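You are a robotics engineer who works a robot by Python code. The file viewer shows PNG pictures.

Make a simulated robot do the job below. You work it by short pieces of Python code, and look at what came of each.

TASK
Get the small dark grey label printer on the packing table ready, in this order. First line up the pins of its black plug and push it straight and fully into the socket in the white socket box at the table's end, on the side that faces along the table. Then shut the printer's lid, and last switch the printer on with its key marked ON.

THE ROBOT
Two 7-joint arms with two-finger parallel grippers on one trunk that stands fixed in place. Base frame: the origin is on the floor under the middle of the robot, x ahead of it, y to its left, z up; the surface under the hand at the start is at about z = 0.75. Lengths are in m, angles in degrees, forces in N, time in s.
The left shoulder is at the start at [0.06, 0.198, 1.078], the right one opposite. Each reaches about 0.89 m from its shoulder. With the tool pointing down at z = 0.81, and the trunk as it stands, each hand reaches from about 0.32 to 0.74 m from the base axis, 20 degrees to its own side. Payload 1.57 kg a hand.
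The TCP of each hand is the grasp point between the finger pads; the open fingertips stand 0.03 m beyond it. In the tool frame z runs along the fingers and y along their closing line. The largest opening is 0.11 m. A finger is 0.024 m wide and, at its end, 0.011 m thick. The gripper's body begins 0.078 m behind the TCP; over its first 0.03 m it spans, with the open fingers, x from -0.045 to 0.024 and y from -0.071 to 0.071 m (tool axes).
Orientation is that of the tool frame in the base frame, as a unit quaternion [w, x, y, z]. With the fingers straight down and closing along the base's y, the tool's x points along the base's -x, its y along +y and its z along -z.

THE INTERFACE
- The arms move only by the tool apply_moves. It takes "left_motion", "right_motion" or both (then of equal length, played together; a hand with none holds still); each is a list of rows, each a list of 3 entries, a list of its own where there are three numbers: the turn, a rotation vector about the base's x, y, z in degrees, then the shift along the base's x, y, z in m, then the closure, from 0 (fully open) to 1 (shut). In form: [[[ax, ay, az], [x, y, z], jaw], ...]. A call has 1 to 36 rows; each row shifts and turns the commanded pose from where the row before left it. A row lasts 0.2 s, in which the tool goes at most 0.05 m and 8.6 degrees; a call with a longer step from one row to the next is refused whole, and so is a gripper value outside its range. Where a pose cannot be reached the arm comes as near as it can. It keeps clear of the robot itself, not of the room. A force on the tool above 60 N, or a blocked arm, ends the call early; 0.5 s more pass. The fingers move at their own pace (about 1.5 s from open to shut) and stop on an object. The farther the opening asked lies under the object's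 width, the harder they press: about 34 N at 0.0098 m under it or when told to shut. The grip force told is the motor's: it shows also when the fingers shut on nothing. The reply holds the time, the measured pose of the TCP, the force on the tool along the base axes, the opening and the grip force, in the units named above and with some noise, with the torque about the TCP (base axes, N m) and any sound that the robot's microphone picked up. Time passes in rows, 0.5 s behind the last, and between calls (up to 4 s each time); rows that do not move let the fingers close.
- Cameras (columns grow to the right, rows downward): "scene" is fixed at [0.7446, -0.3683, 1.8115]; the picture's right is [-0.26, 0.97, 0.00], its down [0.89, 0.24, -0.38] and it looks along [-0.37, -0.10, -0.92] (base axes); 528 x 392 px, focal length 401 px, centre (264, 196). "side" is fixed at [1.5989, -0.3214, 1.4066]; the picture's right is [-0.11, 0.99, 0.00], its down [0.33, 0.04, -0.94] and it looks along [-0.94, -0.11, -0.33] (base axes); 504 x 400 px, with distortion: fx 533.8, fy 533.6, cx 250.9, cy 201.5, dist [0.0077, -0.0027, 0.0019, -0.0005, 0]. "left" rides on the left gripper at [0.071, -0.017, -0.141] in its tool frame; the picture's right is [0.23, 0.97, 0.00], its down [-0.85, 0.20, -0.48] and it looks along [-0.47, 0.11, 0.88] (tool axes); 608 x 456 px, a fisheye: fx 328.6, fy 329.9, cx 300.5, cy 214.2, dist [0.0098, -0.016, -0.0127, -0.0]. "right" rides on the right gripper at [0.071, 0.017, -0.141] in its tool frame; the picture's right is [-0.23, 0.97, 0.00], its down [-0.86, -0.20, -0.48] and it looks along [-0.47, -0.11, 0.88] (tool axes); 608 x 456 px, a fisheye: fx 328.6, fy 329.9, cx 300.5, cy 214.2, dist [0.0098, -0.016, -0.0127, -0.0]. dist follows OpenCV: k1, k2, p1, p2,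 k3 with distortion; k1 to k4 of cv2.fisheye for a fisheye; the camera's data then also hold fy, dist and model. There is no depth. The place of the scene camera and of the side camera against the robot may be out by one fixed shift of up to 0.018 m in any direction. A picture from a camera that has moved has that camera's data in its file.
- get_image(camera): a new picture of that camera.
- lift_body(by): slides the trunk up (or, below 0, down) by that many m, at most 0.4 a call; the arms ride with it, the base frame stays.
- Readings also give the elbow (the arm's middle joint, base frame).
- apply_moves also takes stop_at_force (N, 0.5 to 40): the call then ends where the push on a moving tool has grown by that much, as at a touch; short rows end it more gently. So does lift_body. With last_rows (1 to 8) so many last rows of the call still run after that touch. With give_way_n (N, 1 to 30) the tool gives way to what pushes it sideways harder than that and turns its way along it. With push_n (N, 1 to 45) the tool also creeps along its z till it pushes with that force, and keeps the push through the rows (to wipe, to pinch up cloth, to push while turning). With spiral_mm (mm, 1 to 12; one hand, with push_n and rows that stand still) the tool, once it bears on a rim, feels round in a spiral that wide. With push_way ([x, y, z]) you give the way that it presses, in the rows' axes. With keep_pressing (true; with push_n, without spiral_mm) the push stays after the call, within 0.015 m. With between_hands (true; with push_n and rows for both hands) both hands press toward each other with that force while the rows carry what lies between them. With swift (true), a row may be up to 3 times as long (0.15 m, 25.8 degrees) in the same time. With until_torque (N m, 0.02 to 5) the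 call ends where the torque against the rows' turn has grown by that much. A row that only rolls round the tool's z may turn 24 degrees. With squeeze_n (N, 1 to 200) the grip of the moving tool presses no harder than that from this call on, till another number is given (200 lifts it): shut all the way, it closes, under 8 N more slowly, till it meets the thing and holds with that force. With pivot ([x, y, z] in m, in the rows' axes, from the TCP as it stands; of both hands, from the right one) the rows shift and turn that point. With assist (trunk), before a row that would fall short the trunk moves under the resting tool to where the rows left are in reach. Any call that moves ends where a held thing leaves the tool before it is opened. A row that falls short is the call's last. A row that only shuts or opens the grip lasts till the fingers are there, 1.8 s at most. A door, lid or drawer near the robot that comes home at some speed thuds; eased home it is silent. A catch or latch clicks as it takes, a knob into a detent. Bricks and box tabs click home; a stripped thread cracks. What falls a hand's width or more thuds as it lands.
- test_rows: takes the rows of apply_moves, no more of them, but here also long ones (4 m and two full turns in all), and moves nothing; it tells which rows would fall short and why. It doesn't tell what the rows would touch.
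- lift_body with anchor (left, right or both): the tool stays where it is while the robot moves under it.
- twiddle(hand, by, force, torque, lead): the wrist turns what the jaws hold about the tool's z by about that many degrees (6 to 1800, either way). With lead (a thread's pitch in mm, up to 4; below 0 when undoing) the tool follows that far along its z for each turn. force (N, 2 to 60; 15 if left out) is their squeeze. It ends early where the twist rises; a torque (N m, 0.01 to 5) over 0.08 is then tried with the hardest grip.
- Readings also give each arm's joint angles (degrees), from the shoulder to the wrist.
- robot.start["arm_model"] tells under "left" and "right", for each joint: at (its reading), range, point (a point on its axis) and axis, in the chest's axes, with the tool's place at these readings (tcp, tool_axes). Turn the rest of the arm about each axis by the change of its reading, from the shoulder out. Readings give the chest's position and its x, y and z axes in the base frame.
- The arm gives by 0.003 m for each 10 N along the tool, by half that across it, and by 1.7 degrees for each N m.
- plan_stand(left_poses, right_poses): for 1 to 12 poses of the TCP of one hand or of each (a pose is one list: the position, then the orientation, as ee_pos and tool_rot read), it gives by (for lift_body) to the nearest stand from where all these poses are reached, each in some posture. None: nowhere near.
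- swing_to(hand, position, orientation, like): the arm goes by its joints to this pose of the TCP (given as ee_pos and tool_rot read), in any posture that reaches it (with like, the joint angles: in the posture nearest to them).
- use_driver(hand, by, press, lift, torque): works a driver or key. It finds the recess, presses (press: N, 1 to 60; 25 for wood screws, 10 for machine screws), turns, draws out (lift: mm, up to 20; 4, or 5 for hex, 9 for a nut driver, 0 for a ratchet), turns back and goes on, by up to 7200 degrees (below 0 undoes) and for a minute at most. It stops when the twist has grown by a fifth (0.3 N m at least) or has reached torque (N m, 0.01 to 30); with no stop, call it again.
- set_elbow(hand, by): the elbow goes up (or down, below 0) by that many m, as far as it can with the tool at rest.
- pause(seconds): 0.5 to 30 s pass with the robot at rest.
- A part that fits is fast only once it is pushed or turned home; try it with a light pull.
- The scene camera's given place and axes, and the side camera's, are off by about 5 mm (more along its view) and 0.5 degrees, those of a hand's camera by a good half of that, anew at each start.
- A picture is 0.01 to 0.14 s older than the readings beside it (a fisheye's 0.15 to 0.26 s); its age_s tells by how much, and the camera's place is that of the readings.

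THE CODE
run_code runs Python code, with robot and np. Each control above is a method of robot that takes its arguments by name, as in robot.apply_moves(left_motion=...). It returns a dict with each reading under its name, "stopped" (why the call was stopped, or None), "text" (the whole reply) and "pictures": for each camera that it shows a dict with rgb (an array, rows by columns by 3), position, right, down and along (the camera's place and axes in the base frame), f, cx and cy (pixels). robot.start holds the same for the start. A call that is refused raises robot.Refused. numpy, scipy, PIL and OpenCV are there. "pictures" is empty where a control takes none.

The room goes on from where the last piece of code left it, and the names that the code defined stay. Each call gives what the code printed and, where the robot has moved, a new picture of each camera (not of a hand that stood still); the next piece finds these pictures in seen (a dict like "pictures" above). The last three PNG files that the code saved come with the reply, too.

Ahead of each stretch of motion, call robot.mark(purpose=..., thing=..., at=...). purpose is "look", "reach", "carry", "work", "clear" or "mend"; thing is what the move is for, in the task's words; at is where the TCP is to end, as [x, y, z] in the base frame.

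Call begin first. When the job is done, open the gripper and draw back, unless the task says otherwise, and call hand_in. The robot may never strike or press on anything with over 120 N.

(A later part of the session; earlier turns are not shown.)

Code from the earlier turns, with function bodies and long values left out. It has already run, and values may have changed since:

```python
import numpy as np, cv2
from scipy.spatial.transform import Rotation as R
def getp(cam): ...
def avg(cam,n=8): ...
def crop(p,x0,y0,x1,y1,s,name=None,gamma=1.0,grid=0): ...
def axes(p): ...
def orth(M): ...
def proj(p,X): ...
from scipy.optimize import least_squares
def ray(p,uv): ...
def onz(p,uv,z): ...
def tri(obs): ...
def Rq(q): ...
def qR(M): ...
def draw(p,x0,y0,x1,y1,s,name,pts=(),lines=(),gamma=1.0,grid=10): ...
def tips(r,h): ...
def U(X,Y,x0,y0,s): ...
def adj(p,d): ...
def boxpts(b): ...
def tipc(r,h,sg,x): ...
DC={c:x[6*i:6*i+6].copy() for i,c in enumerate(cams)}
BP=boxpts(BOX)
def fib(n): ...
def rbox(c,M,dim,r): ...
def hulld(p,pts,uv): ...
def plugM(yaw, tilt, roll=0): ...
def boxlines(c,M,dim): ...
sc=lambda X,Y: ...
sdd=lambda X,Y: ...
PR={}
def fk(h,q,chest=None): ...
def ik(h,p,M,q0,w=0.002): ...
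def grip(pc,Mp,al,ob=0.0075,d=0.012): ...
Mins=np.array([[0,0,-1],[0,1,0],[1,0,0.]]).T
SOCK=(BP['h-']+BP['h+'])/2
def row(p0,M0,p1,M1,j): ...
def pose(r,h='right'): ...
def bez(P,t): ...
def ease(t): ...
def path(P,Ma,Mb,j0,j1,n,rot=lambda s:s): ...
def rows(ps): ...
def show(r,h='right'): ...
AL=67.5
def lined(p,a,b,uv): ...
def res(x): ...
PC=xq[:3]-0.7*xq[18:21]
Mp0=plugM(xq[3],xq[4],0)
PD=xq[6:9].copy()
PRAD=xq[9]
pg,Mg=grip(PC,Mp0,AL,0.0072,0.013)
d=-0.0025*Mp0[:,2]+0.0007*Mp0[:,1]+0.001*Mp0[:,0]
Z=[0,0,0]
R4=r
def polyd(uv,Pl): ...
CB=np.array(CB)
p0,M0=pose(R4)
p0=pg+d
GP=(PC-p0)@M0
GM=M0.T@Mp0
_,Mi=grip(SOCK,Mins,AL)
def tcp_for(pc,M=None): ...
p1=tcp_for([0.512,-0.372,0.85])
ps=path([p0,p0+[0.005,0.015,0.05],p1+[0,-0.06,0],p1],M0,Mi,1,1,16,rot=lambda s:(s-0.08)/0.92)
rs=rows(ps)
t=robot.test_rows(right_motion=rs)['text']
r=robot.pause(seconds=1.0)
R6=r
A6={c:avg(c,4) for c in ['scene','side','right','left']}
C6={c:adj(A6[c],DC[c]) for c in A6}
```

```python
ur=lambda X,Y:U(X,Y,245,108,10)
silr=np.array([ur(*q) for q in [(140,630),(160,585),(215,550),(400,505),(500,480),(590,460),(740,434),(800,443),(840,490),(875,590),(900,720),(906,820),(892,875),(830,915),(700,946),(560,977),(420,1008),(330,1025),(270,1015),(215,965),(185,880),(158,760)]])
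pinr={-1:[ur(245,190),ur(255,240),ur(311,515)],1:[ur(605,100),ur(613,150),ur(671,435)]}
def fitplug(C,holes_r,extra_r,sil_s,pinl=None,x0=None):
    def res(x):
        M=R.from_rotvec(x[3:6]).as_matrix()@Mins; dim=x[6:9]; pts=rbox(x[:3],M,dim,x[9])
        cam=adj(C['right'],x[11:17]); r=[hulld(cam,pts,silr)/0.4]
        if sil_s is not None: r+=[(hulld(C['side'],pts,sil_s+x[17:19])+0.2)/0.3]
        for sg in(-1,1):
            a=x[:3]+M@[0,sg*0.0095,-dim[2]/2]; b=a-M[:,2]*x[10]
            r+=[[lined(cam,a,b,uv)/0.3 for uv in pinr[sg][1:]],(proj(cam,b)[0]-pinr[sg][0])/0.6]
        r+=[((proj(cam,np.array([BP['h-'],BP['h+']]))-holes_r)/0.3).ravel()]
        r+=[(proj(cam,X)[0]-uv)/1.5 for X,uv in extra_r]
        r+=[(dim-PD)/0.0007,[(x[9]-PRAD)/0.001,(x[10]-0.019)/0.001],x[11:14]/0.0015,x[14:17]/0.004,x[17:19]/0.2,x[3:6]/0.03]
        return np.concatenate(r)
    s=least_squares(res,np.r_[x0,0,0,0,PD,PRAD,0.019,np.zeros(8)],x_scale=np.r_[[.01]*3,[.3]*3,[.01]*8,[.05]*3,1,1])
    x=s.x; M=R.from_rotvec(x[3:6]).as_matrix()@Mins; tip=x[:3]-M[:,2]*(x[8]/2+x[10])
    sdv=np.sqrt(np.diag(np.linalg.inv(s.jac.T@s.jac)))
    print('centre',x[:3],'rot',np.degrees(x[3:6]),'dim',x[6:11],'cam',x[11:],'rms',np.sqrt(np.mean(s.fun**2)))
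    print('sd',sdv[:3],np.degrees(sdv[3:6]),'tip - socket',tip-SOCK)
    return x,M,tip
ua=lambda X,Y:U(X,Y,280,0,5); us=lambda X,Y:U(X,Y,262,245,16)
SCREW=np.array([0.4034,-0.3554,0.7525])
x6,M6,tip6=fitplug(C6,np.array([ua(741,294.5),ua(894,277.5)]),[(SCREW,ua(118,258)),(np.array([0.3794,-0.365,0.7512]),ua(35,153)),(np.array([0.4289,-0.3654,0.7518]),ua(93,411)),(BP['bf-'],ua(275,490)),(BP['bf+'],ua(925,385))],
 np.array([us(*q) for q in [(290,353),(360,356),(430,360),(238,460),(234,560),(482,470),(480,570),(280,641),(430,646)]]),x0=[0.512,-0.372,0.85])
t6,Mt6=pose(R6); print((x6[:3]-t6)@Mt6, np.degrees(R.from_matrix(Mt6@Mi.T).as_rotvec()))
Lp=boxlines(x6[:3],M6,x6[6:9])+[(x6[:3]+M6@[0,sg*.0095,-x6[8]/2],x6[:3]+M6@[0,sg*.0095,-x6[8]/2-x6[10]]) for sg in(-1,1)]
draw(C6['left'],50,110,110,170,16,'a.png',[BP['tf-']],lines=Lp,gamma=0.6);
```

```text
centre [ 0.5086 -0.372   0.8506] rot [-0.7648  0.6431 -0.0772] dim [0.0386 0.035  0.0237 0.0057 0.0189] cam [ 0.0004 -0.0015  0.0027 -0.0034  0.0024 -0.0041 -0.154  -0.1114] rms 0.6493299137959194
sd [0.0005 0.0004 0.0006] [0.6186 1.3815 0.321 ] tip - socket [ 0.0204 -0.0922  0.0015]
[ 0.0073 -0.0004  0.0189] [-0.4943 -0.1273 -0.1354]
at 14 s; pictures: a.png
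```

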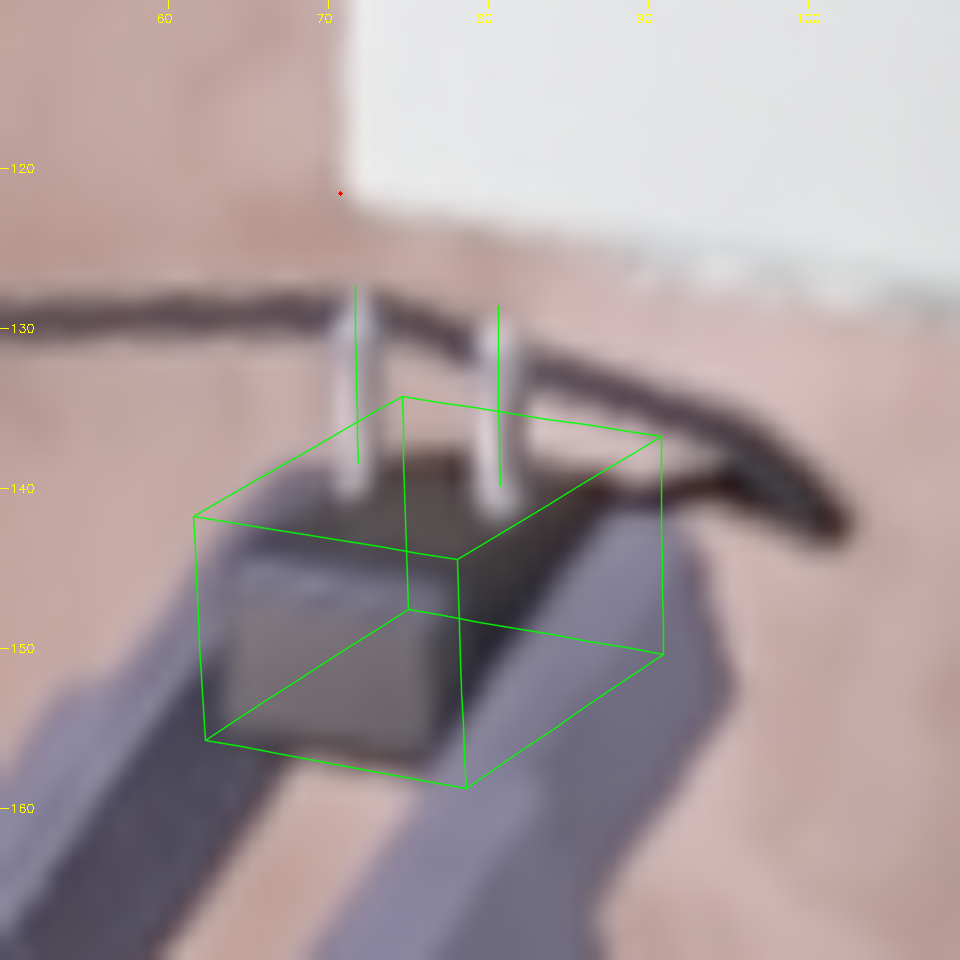

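```python
fl=lambda v:[float(a) for a in v]
t0,Mt0=pose(R6)
dR=R.from_rotvec(np.radians([0.6,0,0])).as_matrix(); M1=dR@Mt0
tipT=(tip6-t0)@Mt0
t1=SOCK+[0.008,0,0]-M1@tipT
ps=path([t0,t0+[0,0.04,0],t1+[0.008,-0.012,0],t1],Mt0,M1,1,1,14)
rs=rows(ps); t=robot.test_rows(right_motion=rs+[[Z,[-0.03,0,0],1]])['text']; print(t)
if t.startswith('every'):
    robot.mark(purpose='carry',thing='black plug',at=fl(t1))
    r=robot.apply_moves(right_motion=rs,stop_at_force=6); show(r); R7=r; print(t1)
```

```text
every row is in reach
stopped: None
time_s: 18.7
right_ee_pos: [0.5103, -0.2797, 0.8631]
right_tool_rot: [-0.196, 0.0, 0.981, -0.001]
right_force: [0.5, -3.7, -1.4]
right_torque: [-0.23, -0.06, 0.04]
right_opening: 0.0352
right_finger_force: 34.7
right_joint angles: [-1.7, 53.3, -17.7, 76.5, -9.3, 71.0, -3.0]
right_elbow: [0.3283, -0.2564, 1.2863]
right joints allow a turn about the tool's z of: [190.0, -180.0]
trunk travel left (down, up): [-0.586, 0.004]
chest position: [0.0013, -0.0013, 1.1386]
[ 0.5101 -0.2795  0.8638]
at 19 s; pictures: scene, right, side
```

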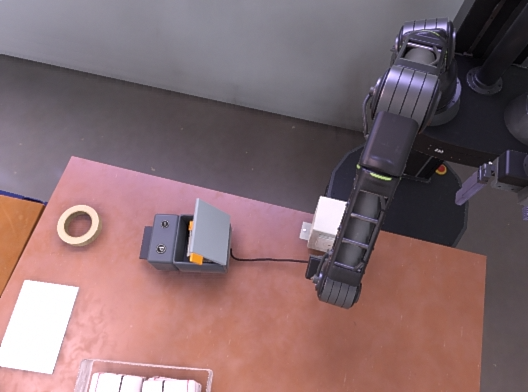

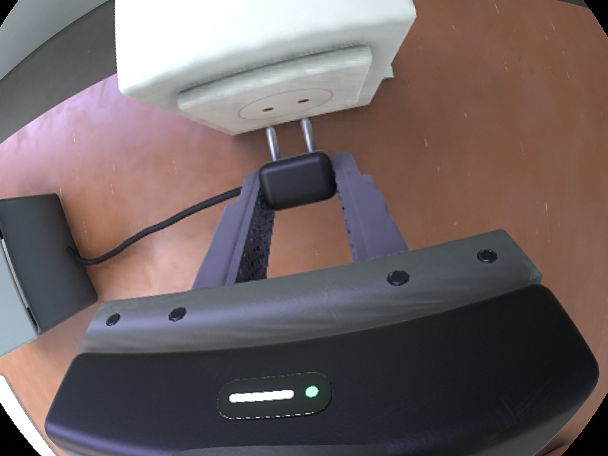

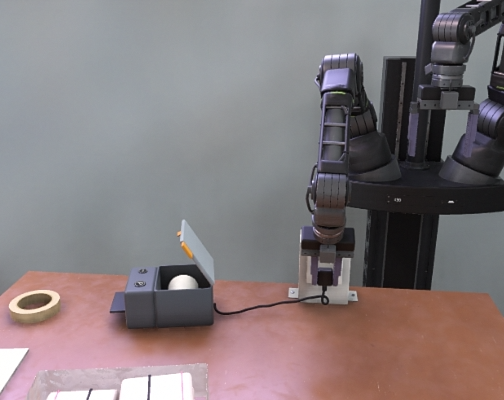

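```python
A7={c:avg(c,4) for c in ['scene','side','right','left']}
C7={c:adj(A7[c],DC[c]) for c in A7}
crop(A7['right'],230,78,350,218,8,'a.png',0.8,10)
crop(A7['side'],290,250,362,310,16,'b.png',0.7,5)
def blob(p,u,v,w=7,h=4):
    g=p['rgb'].mean(2)[v-h:v+h+1,u-w:u+w+1]; a=np.clip(np.median(g)-g-8,0,None); yy,xx=np.mgrid[v-h:v+h+1,u-w:u+w+1]
    return np.array([(a*xx).sum(),(a*yy).sum()])/a.sum()
H7=np.array([blob(A7['right'],268,109),blob(A7['right'],303,101)]); print(H7,proj(C7['right'],np.array([BP['h-'],BP['h+']])))
```

```text
[[267.6216 109.0783]
 [302.9931 100.5436]] [[266.0684 111.5356]
 [301.0996 103.0946]]
at 19 s; pictures: a.png, b.png
```

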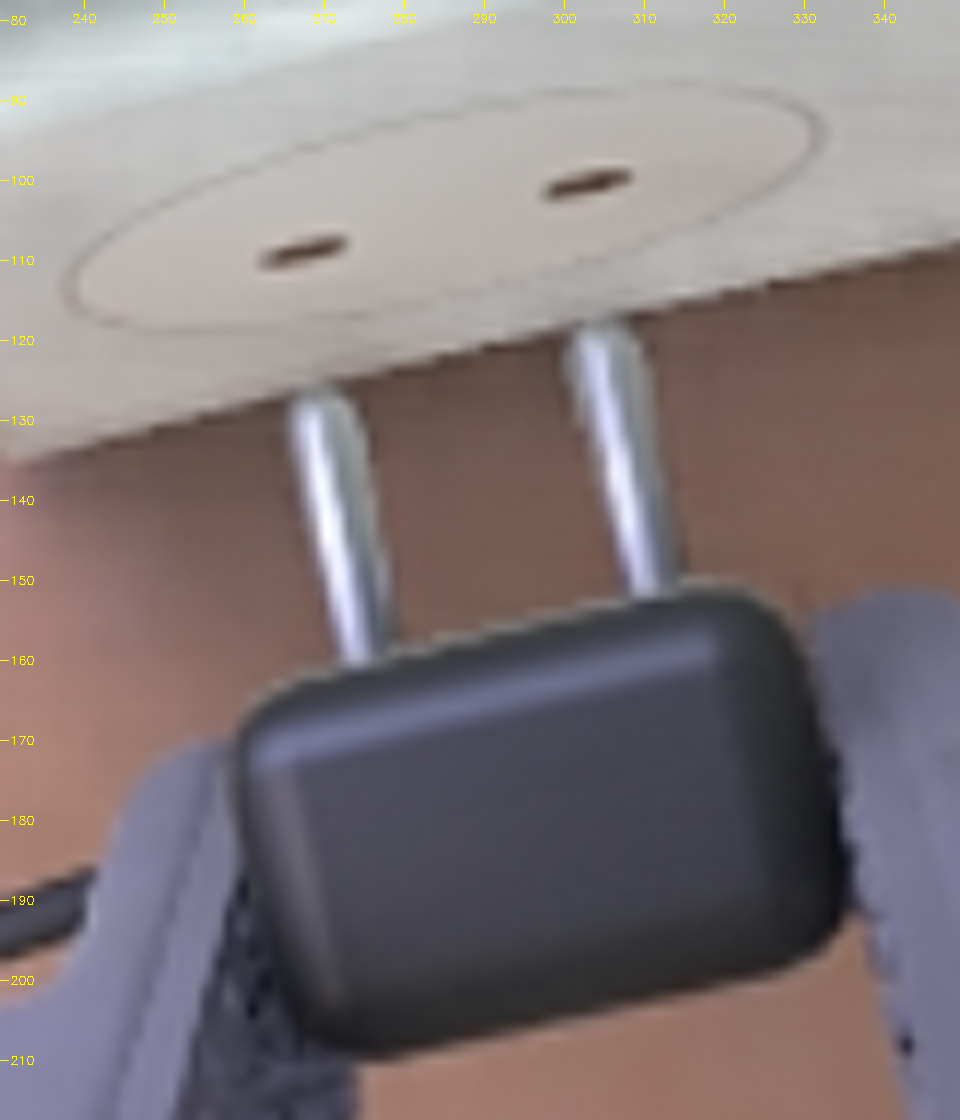

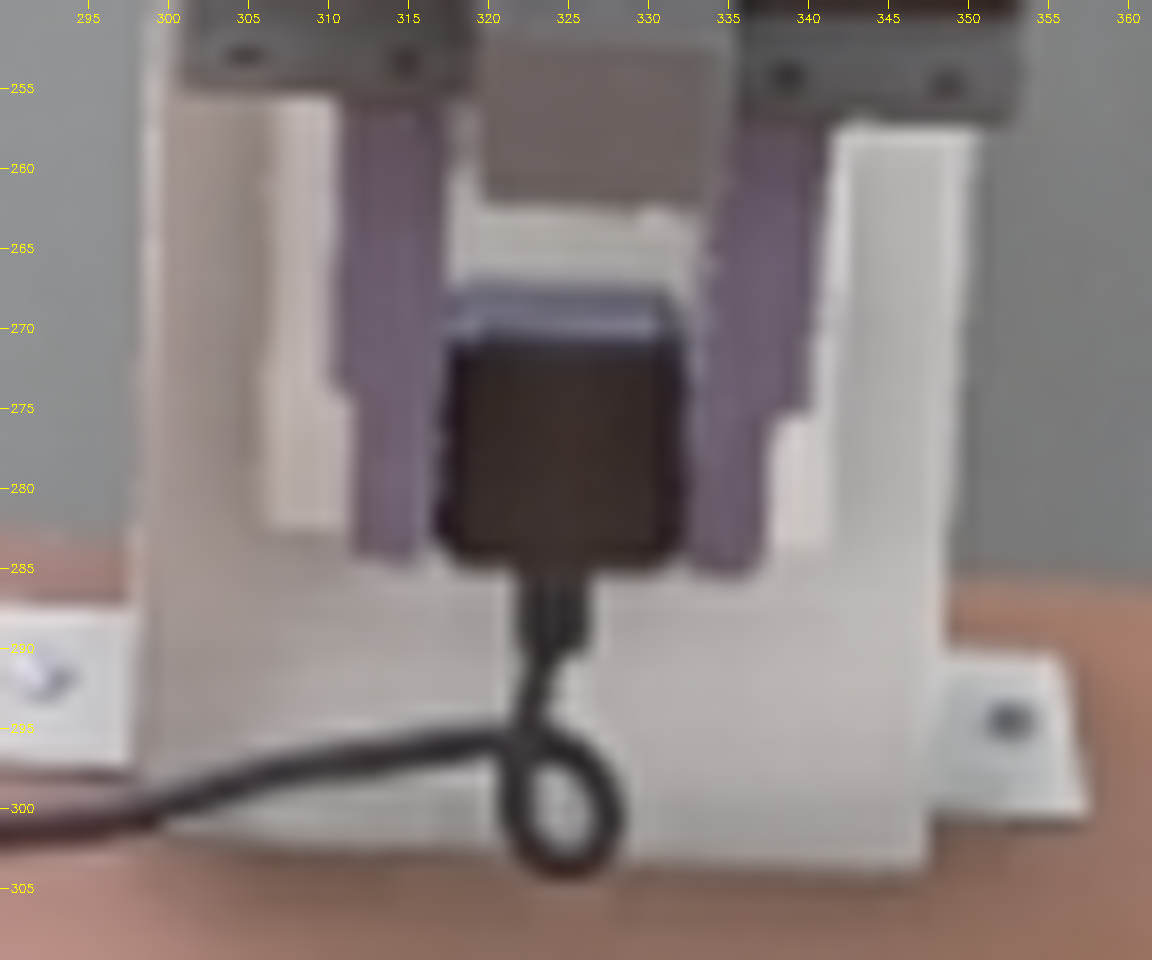

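```python
us=lambda X,Y:U(X,Y,290,250,16)
x7,M7,tip7=fitplug(C7,H7,[],np.array([us(*q) for q in [(490,283),(560,285),(640,289),(441,390),(436,490),(690,400),(688,500),(480,570),(630,574)]]),x0=[0.496,-0.28,0.85])
Lp=boxlines(x7[:3],M7,x7[6:9])+[(x7[:3]+M7@[0,sg*.0095,-x7[8]/2],x7[:3]+M7@[0,sg*.0095,-x7[8]/2-x7[10]]) for sg in(-1,1)]
draw(C7['left'],85,105,165,175,13,'a.png',[BP['tf-'],BP['tf+']],lines=Lp,gamma=0.6);
print(np.linalg.norm(H7[1]-H7[0]),np.linalg.norm(pinr[1][1]-pinr[-1][1]),np.linalg.norm(pinr[1][2]-pinr[-1][2]))
```

```text
centre [ 0.4975 -0.2808  0.8489] rot [-0.2026  0.9179  0.2191] dim [0.0386 0.0352 0.0238 0.0057 0.0189] cam [-0.0007  0.0005  0.0022 -0.0008 -0.0001 -0.0037 -0.495  -0.2094] rms 0.7975075821771199
sd [0.0004 0.0002 0.0006] [0.6242 1.3841 0.3296] tip - socket [ 0.0092 -0.0012 -0.0002]
36.38662556928361 36.91395400116331 36.87817782917155
at 19 s; pictures: a.png
```

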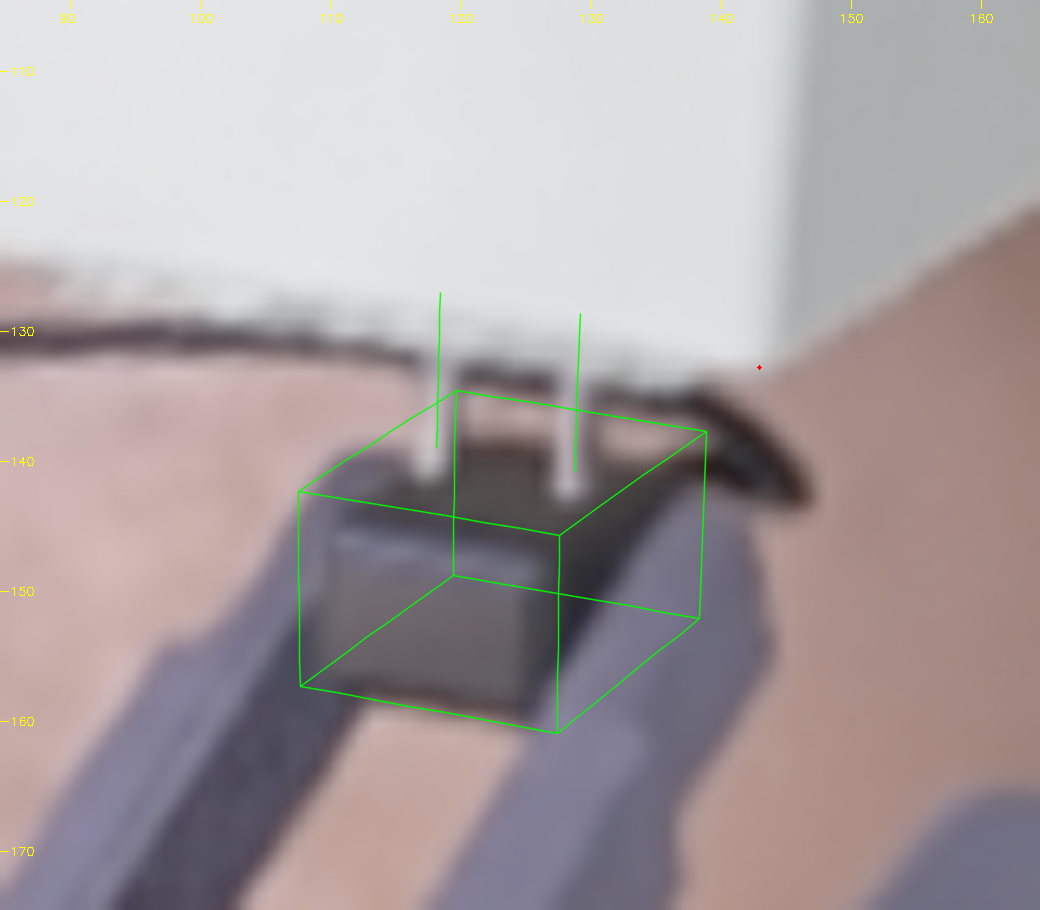

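```python
t7,Mt7=pose(R7)
robot.mark(purpose='work',thing='black plug into the socket',at=fl(t7+[-0.0282,0.001,0]))
rs=[[Z,[-0.003,0.0008,0],1],[Z,[-0.003,0.0003,0],1]]+[[Z,[-0.002,0,0],1]]*4
r=robot.apply_moves(right_motion=rs,stop_at_force=6); show(r); R8=r; print(pose(r)[0]-t7)
crop(avg('right',3),230,78,350,218,7,'a.png',0.8,10);
```

```text
stopped: None
time_s: 20.3
right_ee_pos: [0.4986, -0.2798, 0.8641]
right_tool_rot: [-0.196, -0.002, 0.981, 0.0]
right_force: [3.0, -4.1, 2.0]
right_torque: [-0.21, 0.03, 0.1]
right_opening: 0.0352
right_finger_force: 34.3
right_joint angles: [-2.1, 51.3, -17.9, 80.4, -9.6, 69.3, -2.9]
right_elbow: [0.3221, -0.2544, 1.2952]
right joints allow a turn about the tool's z of: [190.0, -190.0]
trunk travel left (down, up): [-0.586, 0.004]
chest position: [0.0012, -0.0014, 1.1386]
[-0.0117 -0.0001  0.001 ]
at 20 s; pictures: scene, right, side, a.png
```

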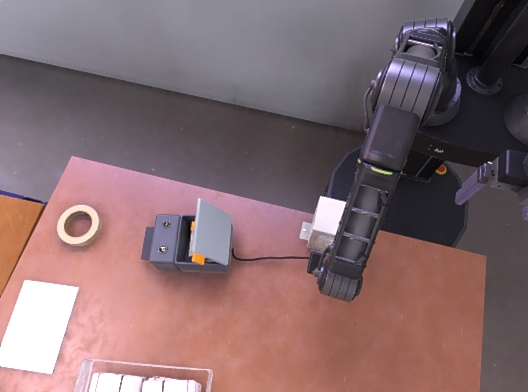

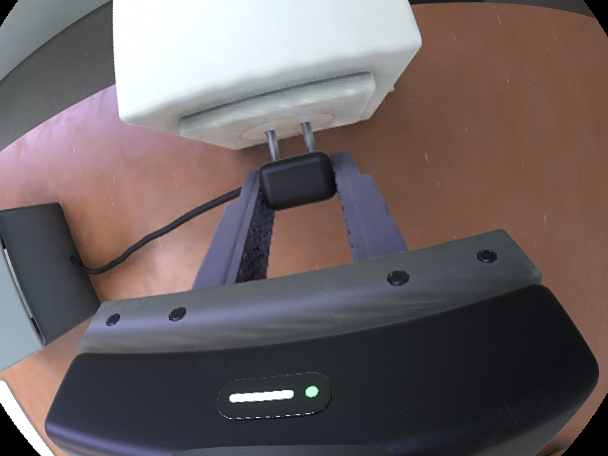

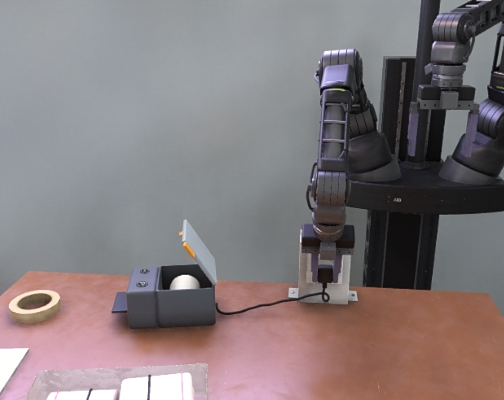

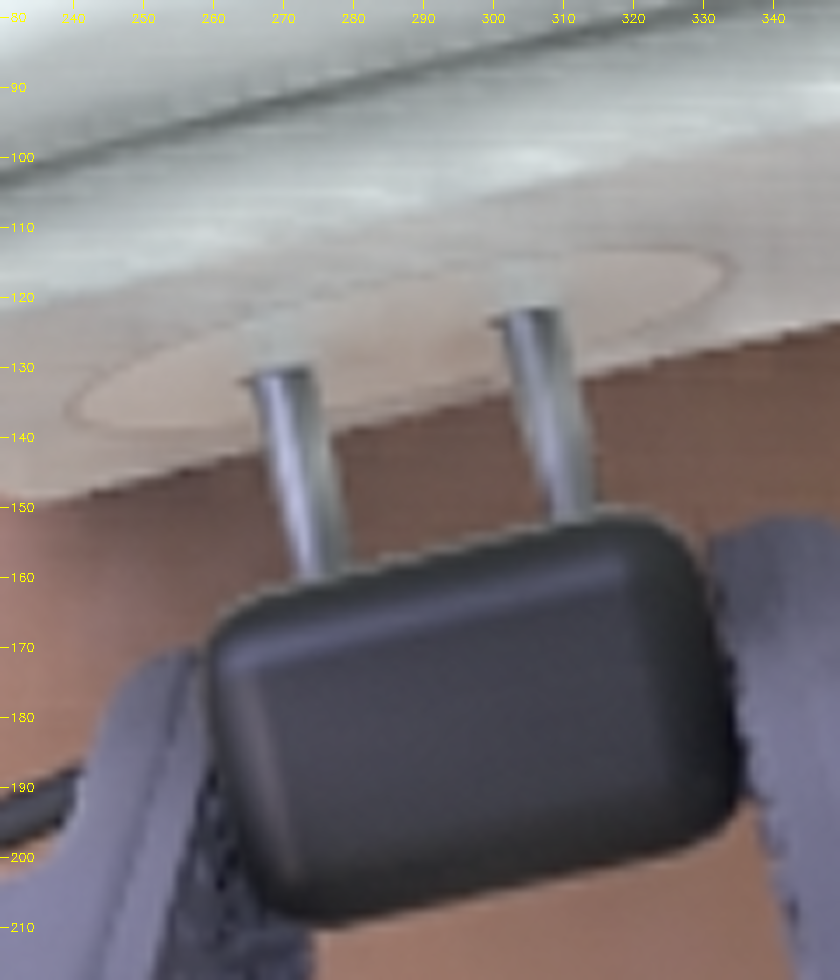

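```python
rs=[[Z,[-0.002,-0.0002,0.0005],1]]+[[Z,[-0.002,0,0],1]]*8
r=robot.apply_moves(right_motion=rs,stop_at_force=25); show(r); R9=r; print(pose(r)[0]-t7, np.degrees(R.from_matrix(pose(r)[1]@Mt7.T).as_rotvec()))
crop(avg('right',3),230,88,360,228,7,'a.png',0.8,10);
```

```text
stopped: None
time_s: 22.6
right_ee_pos: [0.4881, -0.2803, 0.8655]
right_tool_rot: [-0.185, -0.003, 0.983, -0.001]
right_force: [20.3, -5.0, -0.7]
right_torque: [-0.36, -0.23, 0.09]
right_opening: 0.0352
right_finger_force: 33.6
right_joint angles: [-3.0, 48.0, -18.4, 86.1, -10.3, 65.6, -2.3]
right_elbow: [0.3124, -0.2576, 1.309]
right joints allow a turn about the tool's z of: [190.0, -190.0]
trunk travel left (down, up): [-0.586, 0.004]
chest position: [0.0046, -0.0007, 1.1385]
[-0.0222 -0.0006  0.0024] [ 0.0676 -1.2803  0.3383]
at 23 s; pictures: scene, right, side, a.png
```

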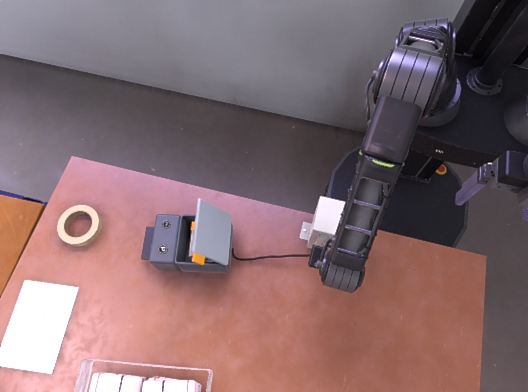

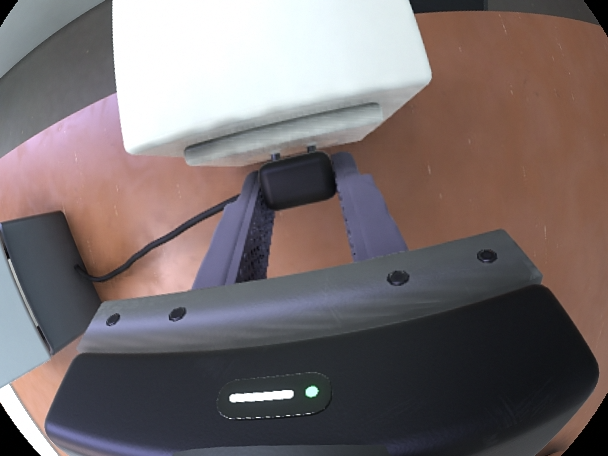

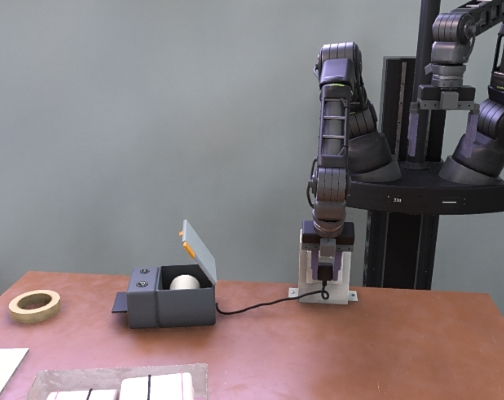

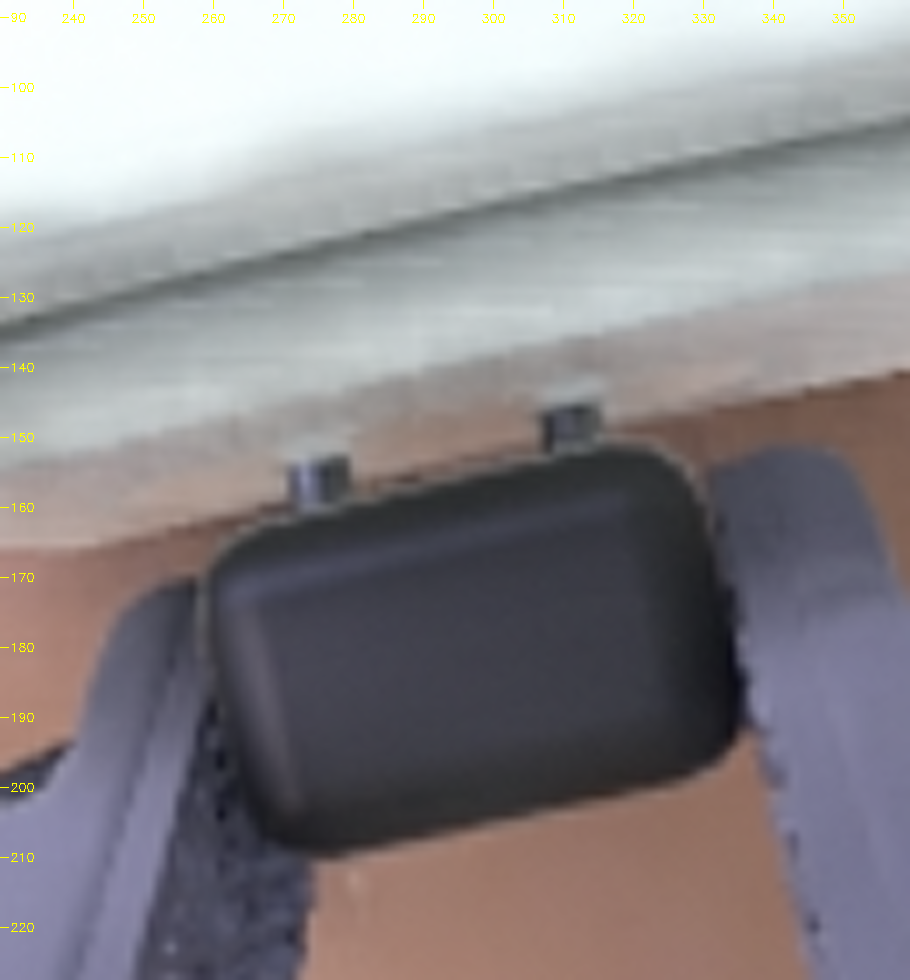

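```python
rs=[[[0,0.12,0],[-0.0015,0,0],1]]*8
r=robot.apply_moves(right_motion=rs,stop_at_force=14); show(r); R10=r; print(pose(r)[0]-t7, np.degrees(R.from_matrix(pose(r)[1]@Mt7.T).as_rotvec()))
A10={c:avg(c,3) for c in ['scene','side','right','left']}
crop(A10['right'],230,88,360,228,7,'a.png',0.7,10);
crop(A10['side'],290,245,362,310,12,'b.png',0.7,5);
```

```text
stopped: stopped in row 8 (right hand): the force on the tool changed by as much as was asked; the commanded pose now lies on the row's line, as far along as the tool got
time_s: 24.9
right_ee_pos: [0.4835, -0.2799, 0.8657]
right_tool_rot: [-0.186, 0.0, 0.982, -0.002]
right_force: [2.8, -1.5, -5.5]
right_torque: [-0.14, -0.03, -0.1]
right_opening: 0.0352
right_finger_force: 34.0
right_joint angles: [-3.0, 47.7, -18.4, 86.7, -10.4, 65.3, -2.1]
right_elbow: [0.3092, -0.2581, 1.3091]
right joints allow a turn about the tool's z of: [190.0, -190.0]
trunk travel left (down, up): [-0.586, 0.004]
chest position: [0.0023, -0.002, 1.138]
heard: snap
stopped in row 8 (right hand): the force on the tool changed by as much as was asked; the commanded pose now lies on the row's line, as far along as the tool got
[-0.0268 -0.0002  0.0026] [-0.1123 -1.1468  0.0236]
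at 25 s; pictures: scene, right, side, a.png, b.png
```

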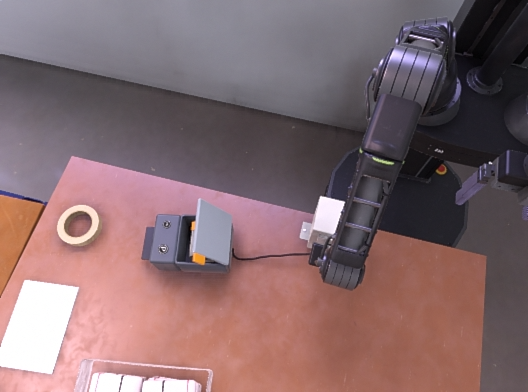

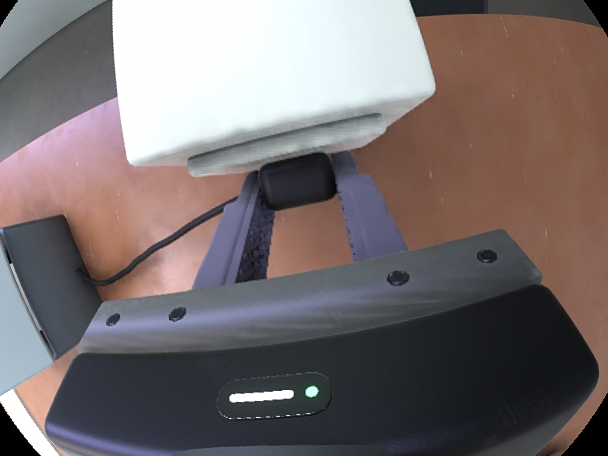

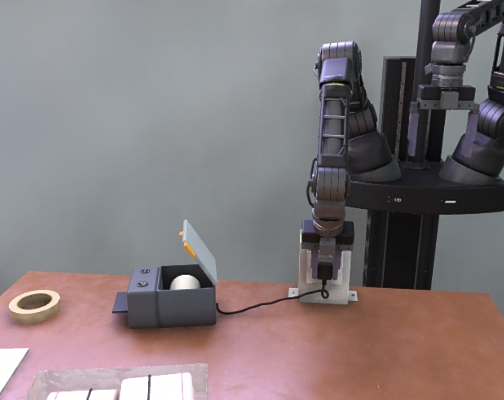

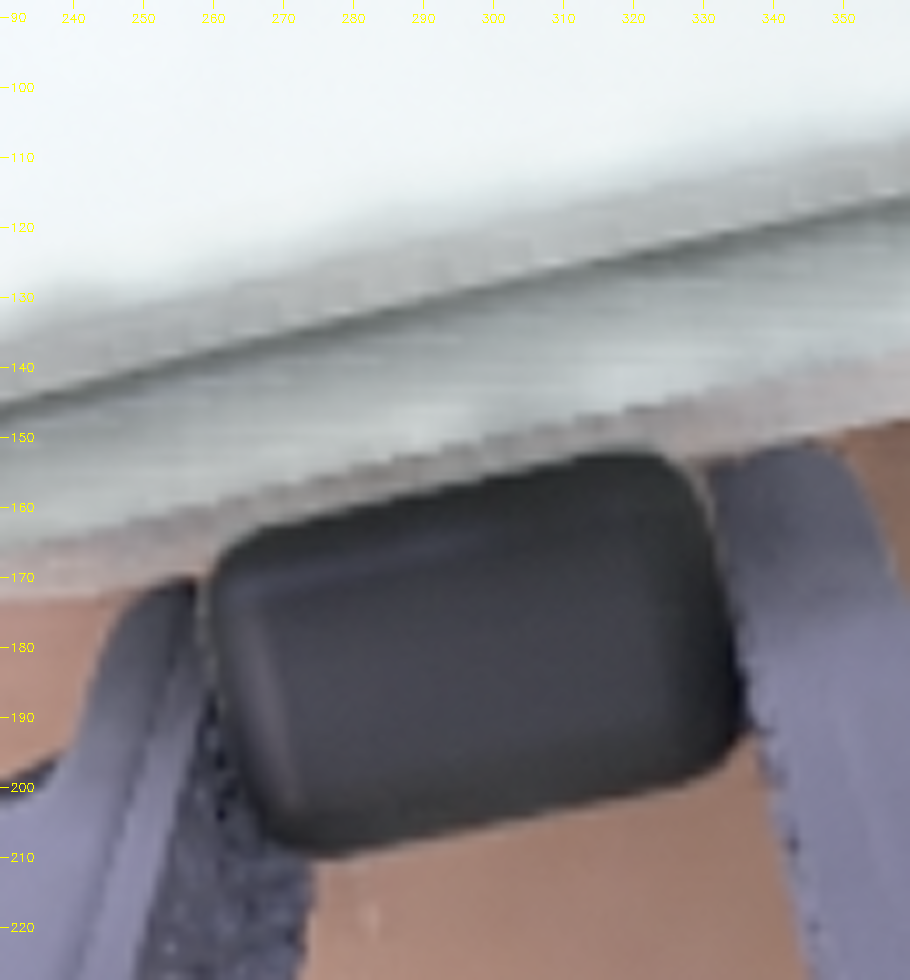

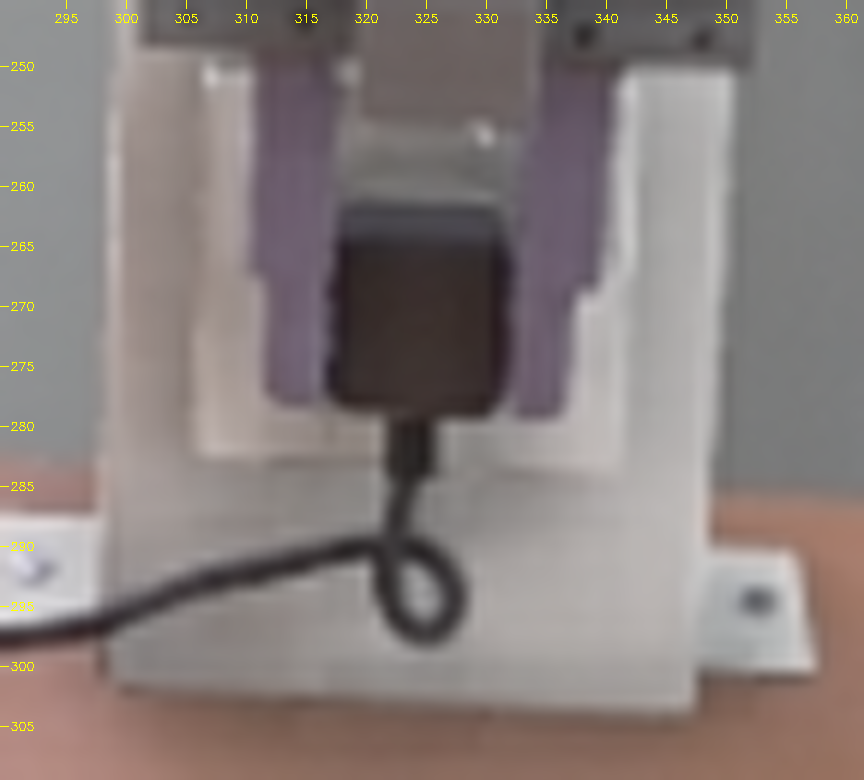

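```python
t10=pose(R10)[0]
robot.mark(purpose='work',thing='black plug, light pull to check it holds',at=fl(t10))
r=robot.apply_moves(right_motion=[[Z,[0.0012,0,-0.0003],1]]*3+[[Z,Z,1]]*2,stop_at_force=8); show(r); R11=r; print(pose(r)[0]-t10)
A11={c:avg(c,4) for c in ['scene','side','right','left']}
C11={c:adj(A11[c],DC[c]) for c in A11}
crop(A11['right'],230,88,360,228,6,'a.png',0.7,10);
crop(A11['scene'],130,190,245,280,10,'b.png',0.8,5);
crop(A11['side'],100,210,235,335,8,'c.png',0.8,5);
```

```text
stopped: None
time_s: 26.1
right_ee_pos: [0.4837, -0.2799, 0.8654]
right_tool_rot: [-0.19, 0.0, 0.982, -0.002]
right_force: [-4.2, -0.1, -0.8]
right_mean force: [-3.99, -1.43, -2.58]
right_torque: [-0.15, 0.04, -0.06]
right_opening: 0.0352
right_finger_force: 33.8
right_joint angles: [-2.8, 48.4, -18.4, 85.9, -10.3, 66.0, -2.3]
right_elbow: [0.3141, -0.2613, 1.3071]
right joints allow a turn about the tool's z of: [190.0, -190.0]
trunk travel left (down, up): [-0.586, 0.004]
chest position: [0.0005, -0.0015, 1.1369]
[ 0.0002  0.     -0.0003]
at 26 s; pictures: scene, side, a.png, b.png, c.png
```

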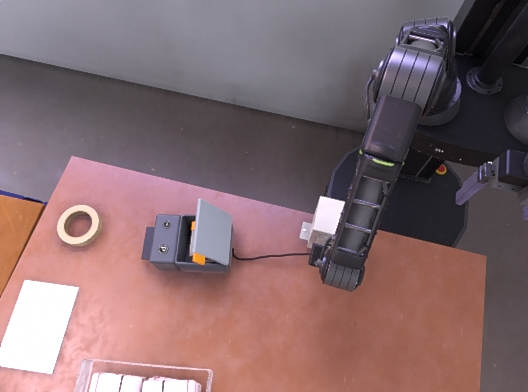

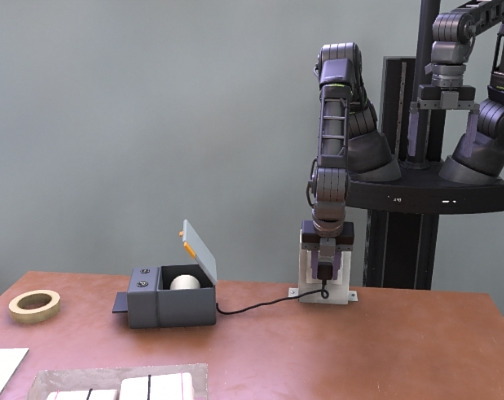

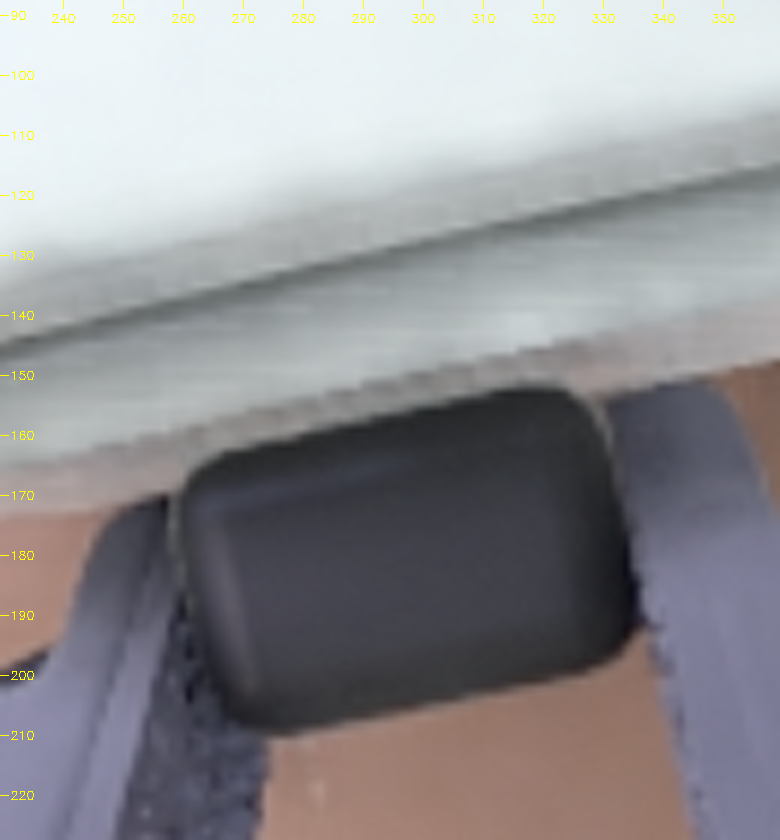

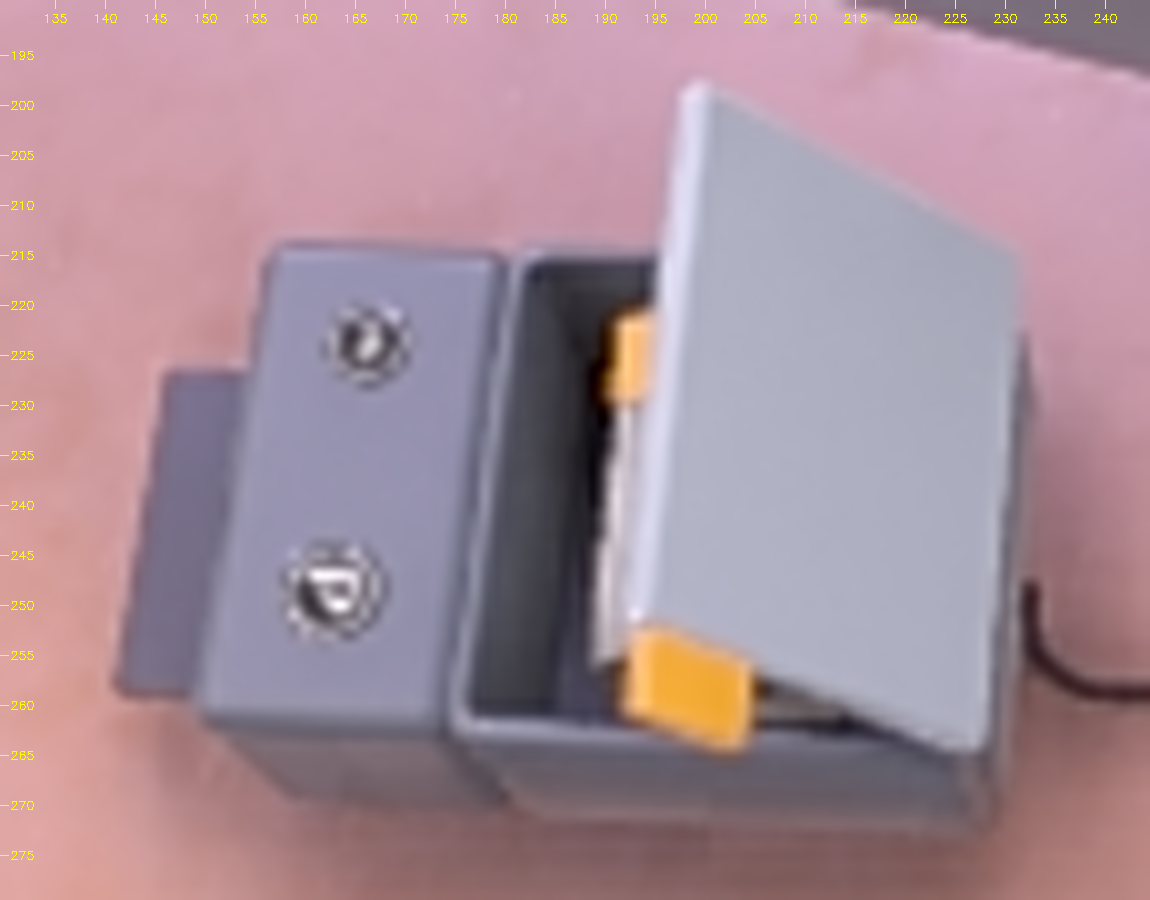

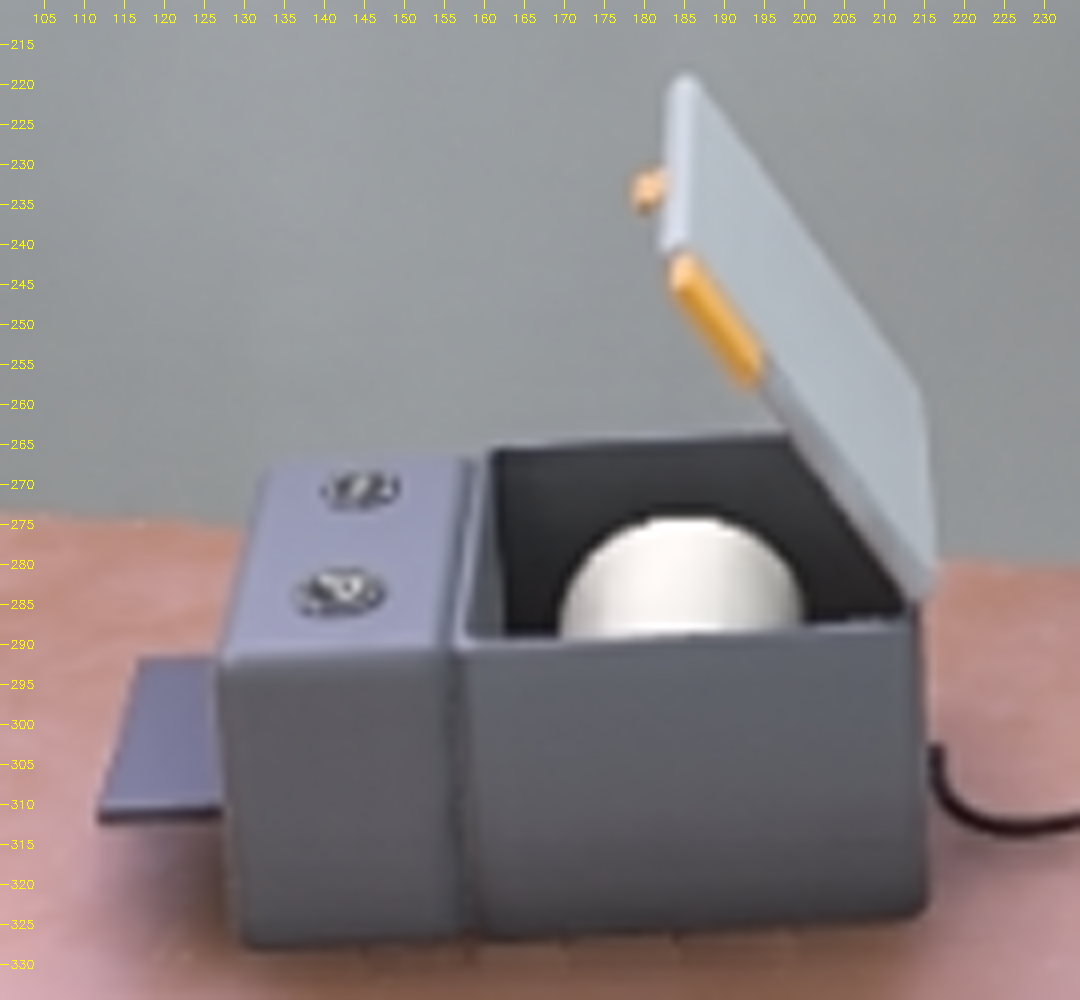

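```python
sc=lambda X,Y:(C11['scene'],U(X,Y,130,190,10)); sdd=lambda X,Y:(C11['side'],U(X,Y,100,210,8))
PN={}
for n,a,b in [('lid_tip-',(712,82),(692,74)),('lid_tip+',(650,624),(690,232)),('hinge-',(1022,258),(924,398)),('hinge+',(985,756),(940,585)),('front-',(268,243),(262,462)),('front+',(196,722),(218,662)),('seam+',(445,730),(450,652)),('seam-',(510,250),(480,455)),('k1',(367,344),(361,489)),('k2',(333,592),(340,592))]:
    X,e=tri([sc(*a),sdd(*b)]); PN[n]=X; print(n,X,e)
ax=sum(PN[a+'+']-PN[a+'-'] for a in['lid_tip','hinge','front','seam']); ax[2]=0; ax/=np.linalg.norm(ax)
fw=np.array([ax[1],-ax[0],0]); up=np.array([0,0,1.]); print(ax,fw,np.degrees(np.arctan2(ax[1],ax[0])))
Ho=(PN['hinge-']+PN['hinge+'])/2; To=(PN['lid_tip-']+PN['lid_tip+'])/2
dv=To-Ho; print(Ho,To,np.linalg.norm(dv),np.degrees(np.arctan2(dv[2],dv@fw)))
for n in PN: print(n,np.array([(PN[n]-Ho)@ax,(PN[n]-Ho)@fw,PN[n][2]]))
print('moved',(PN['seam+']+PN['seam-']-PR['seam+']-PR['seam-'])/2)
```

```text
lid_tip- [ 0.4575 -0.6054  0.9606] [-0.2558 -0.0439  0.2621  0.0488]
lid_tip+ [ 0.5831 -0.5771  0.9652] [-0.1299 -0.0223  0.1276  0.023 ]
hinge- [ 0.4462 -0.5423  0.8537] [ 0.2099  0.0371 -0.2019 -0.0251]
hinge+ [ 0.5718 -0.5147  0.8581] [-0.0979 -0.0174  0.09    0.0104]
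front- [ 0.488  -0.7346  0.843 ] [-0.2792 -0.0462  0.2582  0.0677]
front+ [ 0.6103 -0.7067  0.8446] [-0.172  -0.0285  0.1516  0.0395]
seam+ [ 0.5964 -0.6466  0.8436] [ 0.0425  0.0072 -0.0379 -0.0081]
seam- [ 0.4735 -0.673   0.8415] [ 0.1434  0.0242 -0.134  -0.0291]
k1 [ 0.508  -0.6986  0.8461] [ 0.048   0.008  -0.0443 -0.0106]
k2 [ 0.5712 -0.6848  0.8464] [-0.1223 -0.0204  0.11    0.0263]
[0.9762 0.2167 0.    ] [ 0.2167 -0.9762  0.    ] 12.516682742228287
[ 0.509  -0.5285  0.8559] [ 0.5203 -0.5912  0.9629] 0.12451769720902035 59.23197560965482
lid_tip- [-0.0669  0.0639  0.9606]
lid_tip+ [0.0618 0.0635 0.9652]
hinge- [-0.0643 -0.0002  0.8537]
hinge+ [0.0643 0.0002 0.8581]
front- [-0.0652  0.1967  0.843 ]
front+ [0.0602 0.1959 0.8446]
seam+ [0.0597 0.1342 0.8436]
seam- [-0.066   0.1333  0.8415]
k1 [-0.0378  0.1658  0.8461]
k2 [0.0269 0.166  0.8464]
moved [-0.0133  0.1478  0.0006]
at 26 s; pictures: none, as the robot has not moved
```

```python
Mdown=np.diag([-1.,1,-1])
out=np.array([0.72,-0.69,0]); out/=np.linalg.norm(out)
Ml=R.from_rotvec(np.cross([0,0,-1.],out)*np.radians(23)).as_matrix()@Mdown
TB=np.array([[a*0.011,b*0.009,0] for a in(-1,1) for b in(-1,1)])@Ml.T
H=Ho+0.004*fw; H[2]=0.848
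def lidtcp(th,gap=0,rr=0.103):
    a=np.radians(th); e=fw*np.cos(a)+up*np.sin(a); n=-fw*np.sin(a)+up*np.cos(a)
    return H+rr*e+n*(0.006+gap+(-TB@n).max())-0.029*Ml[:,2]
t0,Mt0=pose(R11); t0=t0+[0.002,0,0.0005]
t1=t0+[0.022,0,0.05]
t2=lidtcp(59,0.015)
rs1=[[Z,Z,0.5]]+rows(path([t0,t1],Mt0,R.from_rotvec([0,-0.05,0]).as_matrix()@Mt0,0.5,0.5,4))
ps=path([t1,t1+[0.012,-0.03,0.06],t2+[0,0.09,0.025],t2],R.from_rotvec([0,-0.05,0]).as_matrix()@Mt0,Ml,0.5,1,12)
rs2=rows(ps)
arc=[(t2,Ml,1)]+[(lidtcp(th),Ml,1) for th in np.linspace(59,0,12)]
print(t2,arc[-1][0],Ml)
t=robot.test_rows(right_motion=rs1+rs2+rows(arc)+[row(arc[-1][0],Ml,PN['k2']+[0,0,0.012]-0.03*Ml[:,2]+[0.012,0.006,0],Ml,1)])['text']; print(t)
if t.startswith('every'):
    robot.mark(purpose='clear',thing='black plug',at=fl(t1))
    r=robot.apply_moves(right_motion=rs1); print(r['stopped'],r['right_force'],r['right_opening'])
    if not r['stopped']:
        robot.mark(purpose='reach',thing="printer's lid",at=fl(t2))
        r=robot.apply_moves(right_motion=rs2); show(r); R12=r
        A12={c:avg(c,3) for c in ['scene','side','right']}
        C12={c:adj(A12[c],DC[c]) for c in A12}
        Ls=boxlines(SOCK+[0.0119,0,0],Mins,x7[6:9])
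        draw(C12['scene'],295,215,375,275,12,'a.png',lines=Ls,gamma=0.8)
        crop(A12['right'],100,40,420,300,3,'b.png',0.7,20)
```

```text
[ 0.5082 -0.5538  0.9769] [ 0.524  -0.6251  0.8862] [[-0.9586  0.0397  0.2821]
 [-0.0397  0.9619 -0.2703]
 [-0.2821 -0.2703 -0.9205]]
every row is in reach
None [1.0, -0.1, -0.1] 0.0552
stopped: None
time_s: 32.4
right_ee_pos: [0.5061, -0.5534, 0.9763]
right_tool_rot: [0.147, 0.001, 0.979, -0.139]
right_force: [0.5, -0.3, -0.2]
right_torque: [0.02, 0.02, -0.01]
right_opening: 0.0
right_finger_force: 26.4
right_joint angles: [12.5, 20.8, -25.9, 98.2, -19.3, 28.7, -23.0]
right_elbow: [0.1889, -0.3344, 1.3815]
right joints allow a turn about the tool's z of: [250.0, -170.0]
trunk travel left (down, up): [-0.586, 0.004]
chest position: [0.0005, -0.0019, 1.1369]
at 32 s; pictures: scene, right, side, a.png, b.png
```

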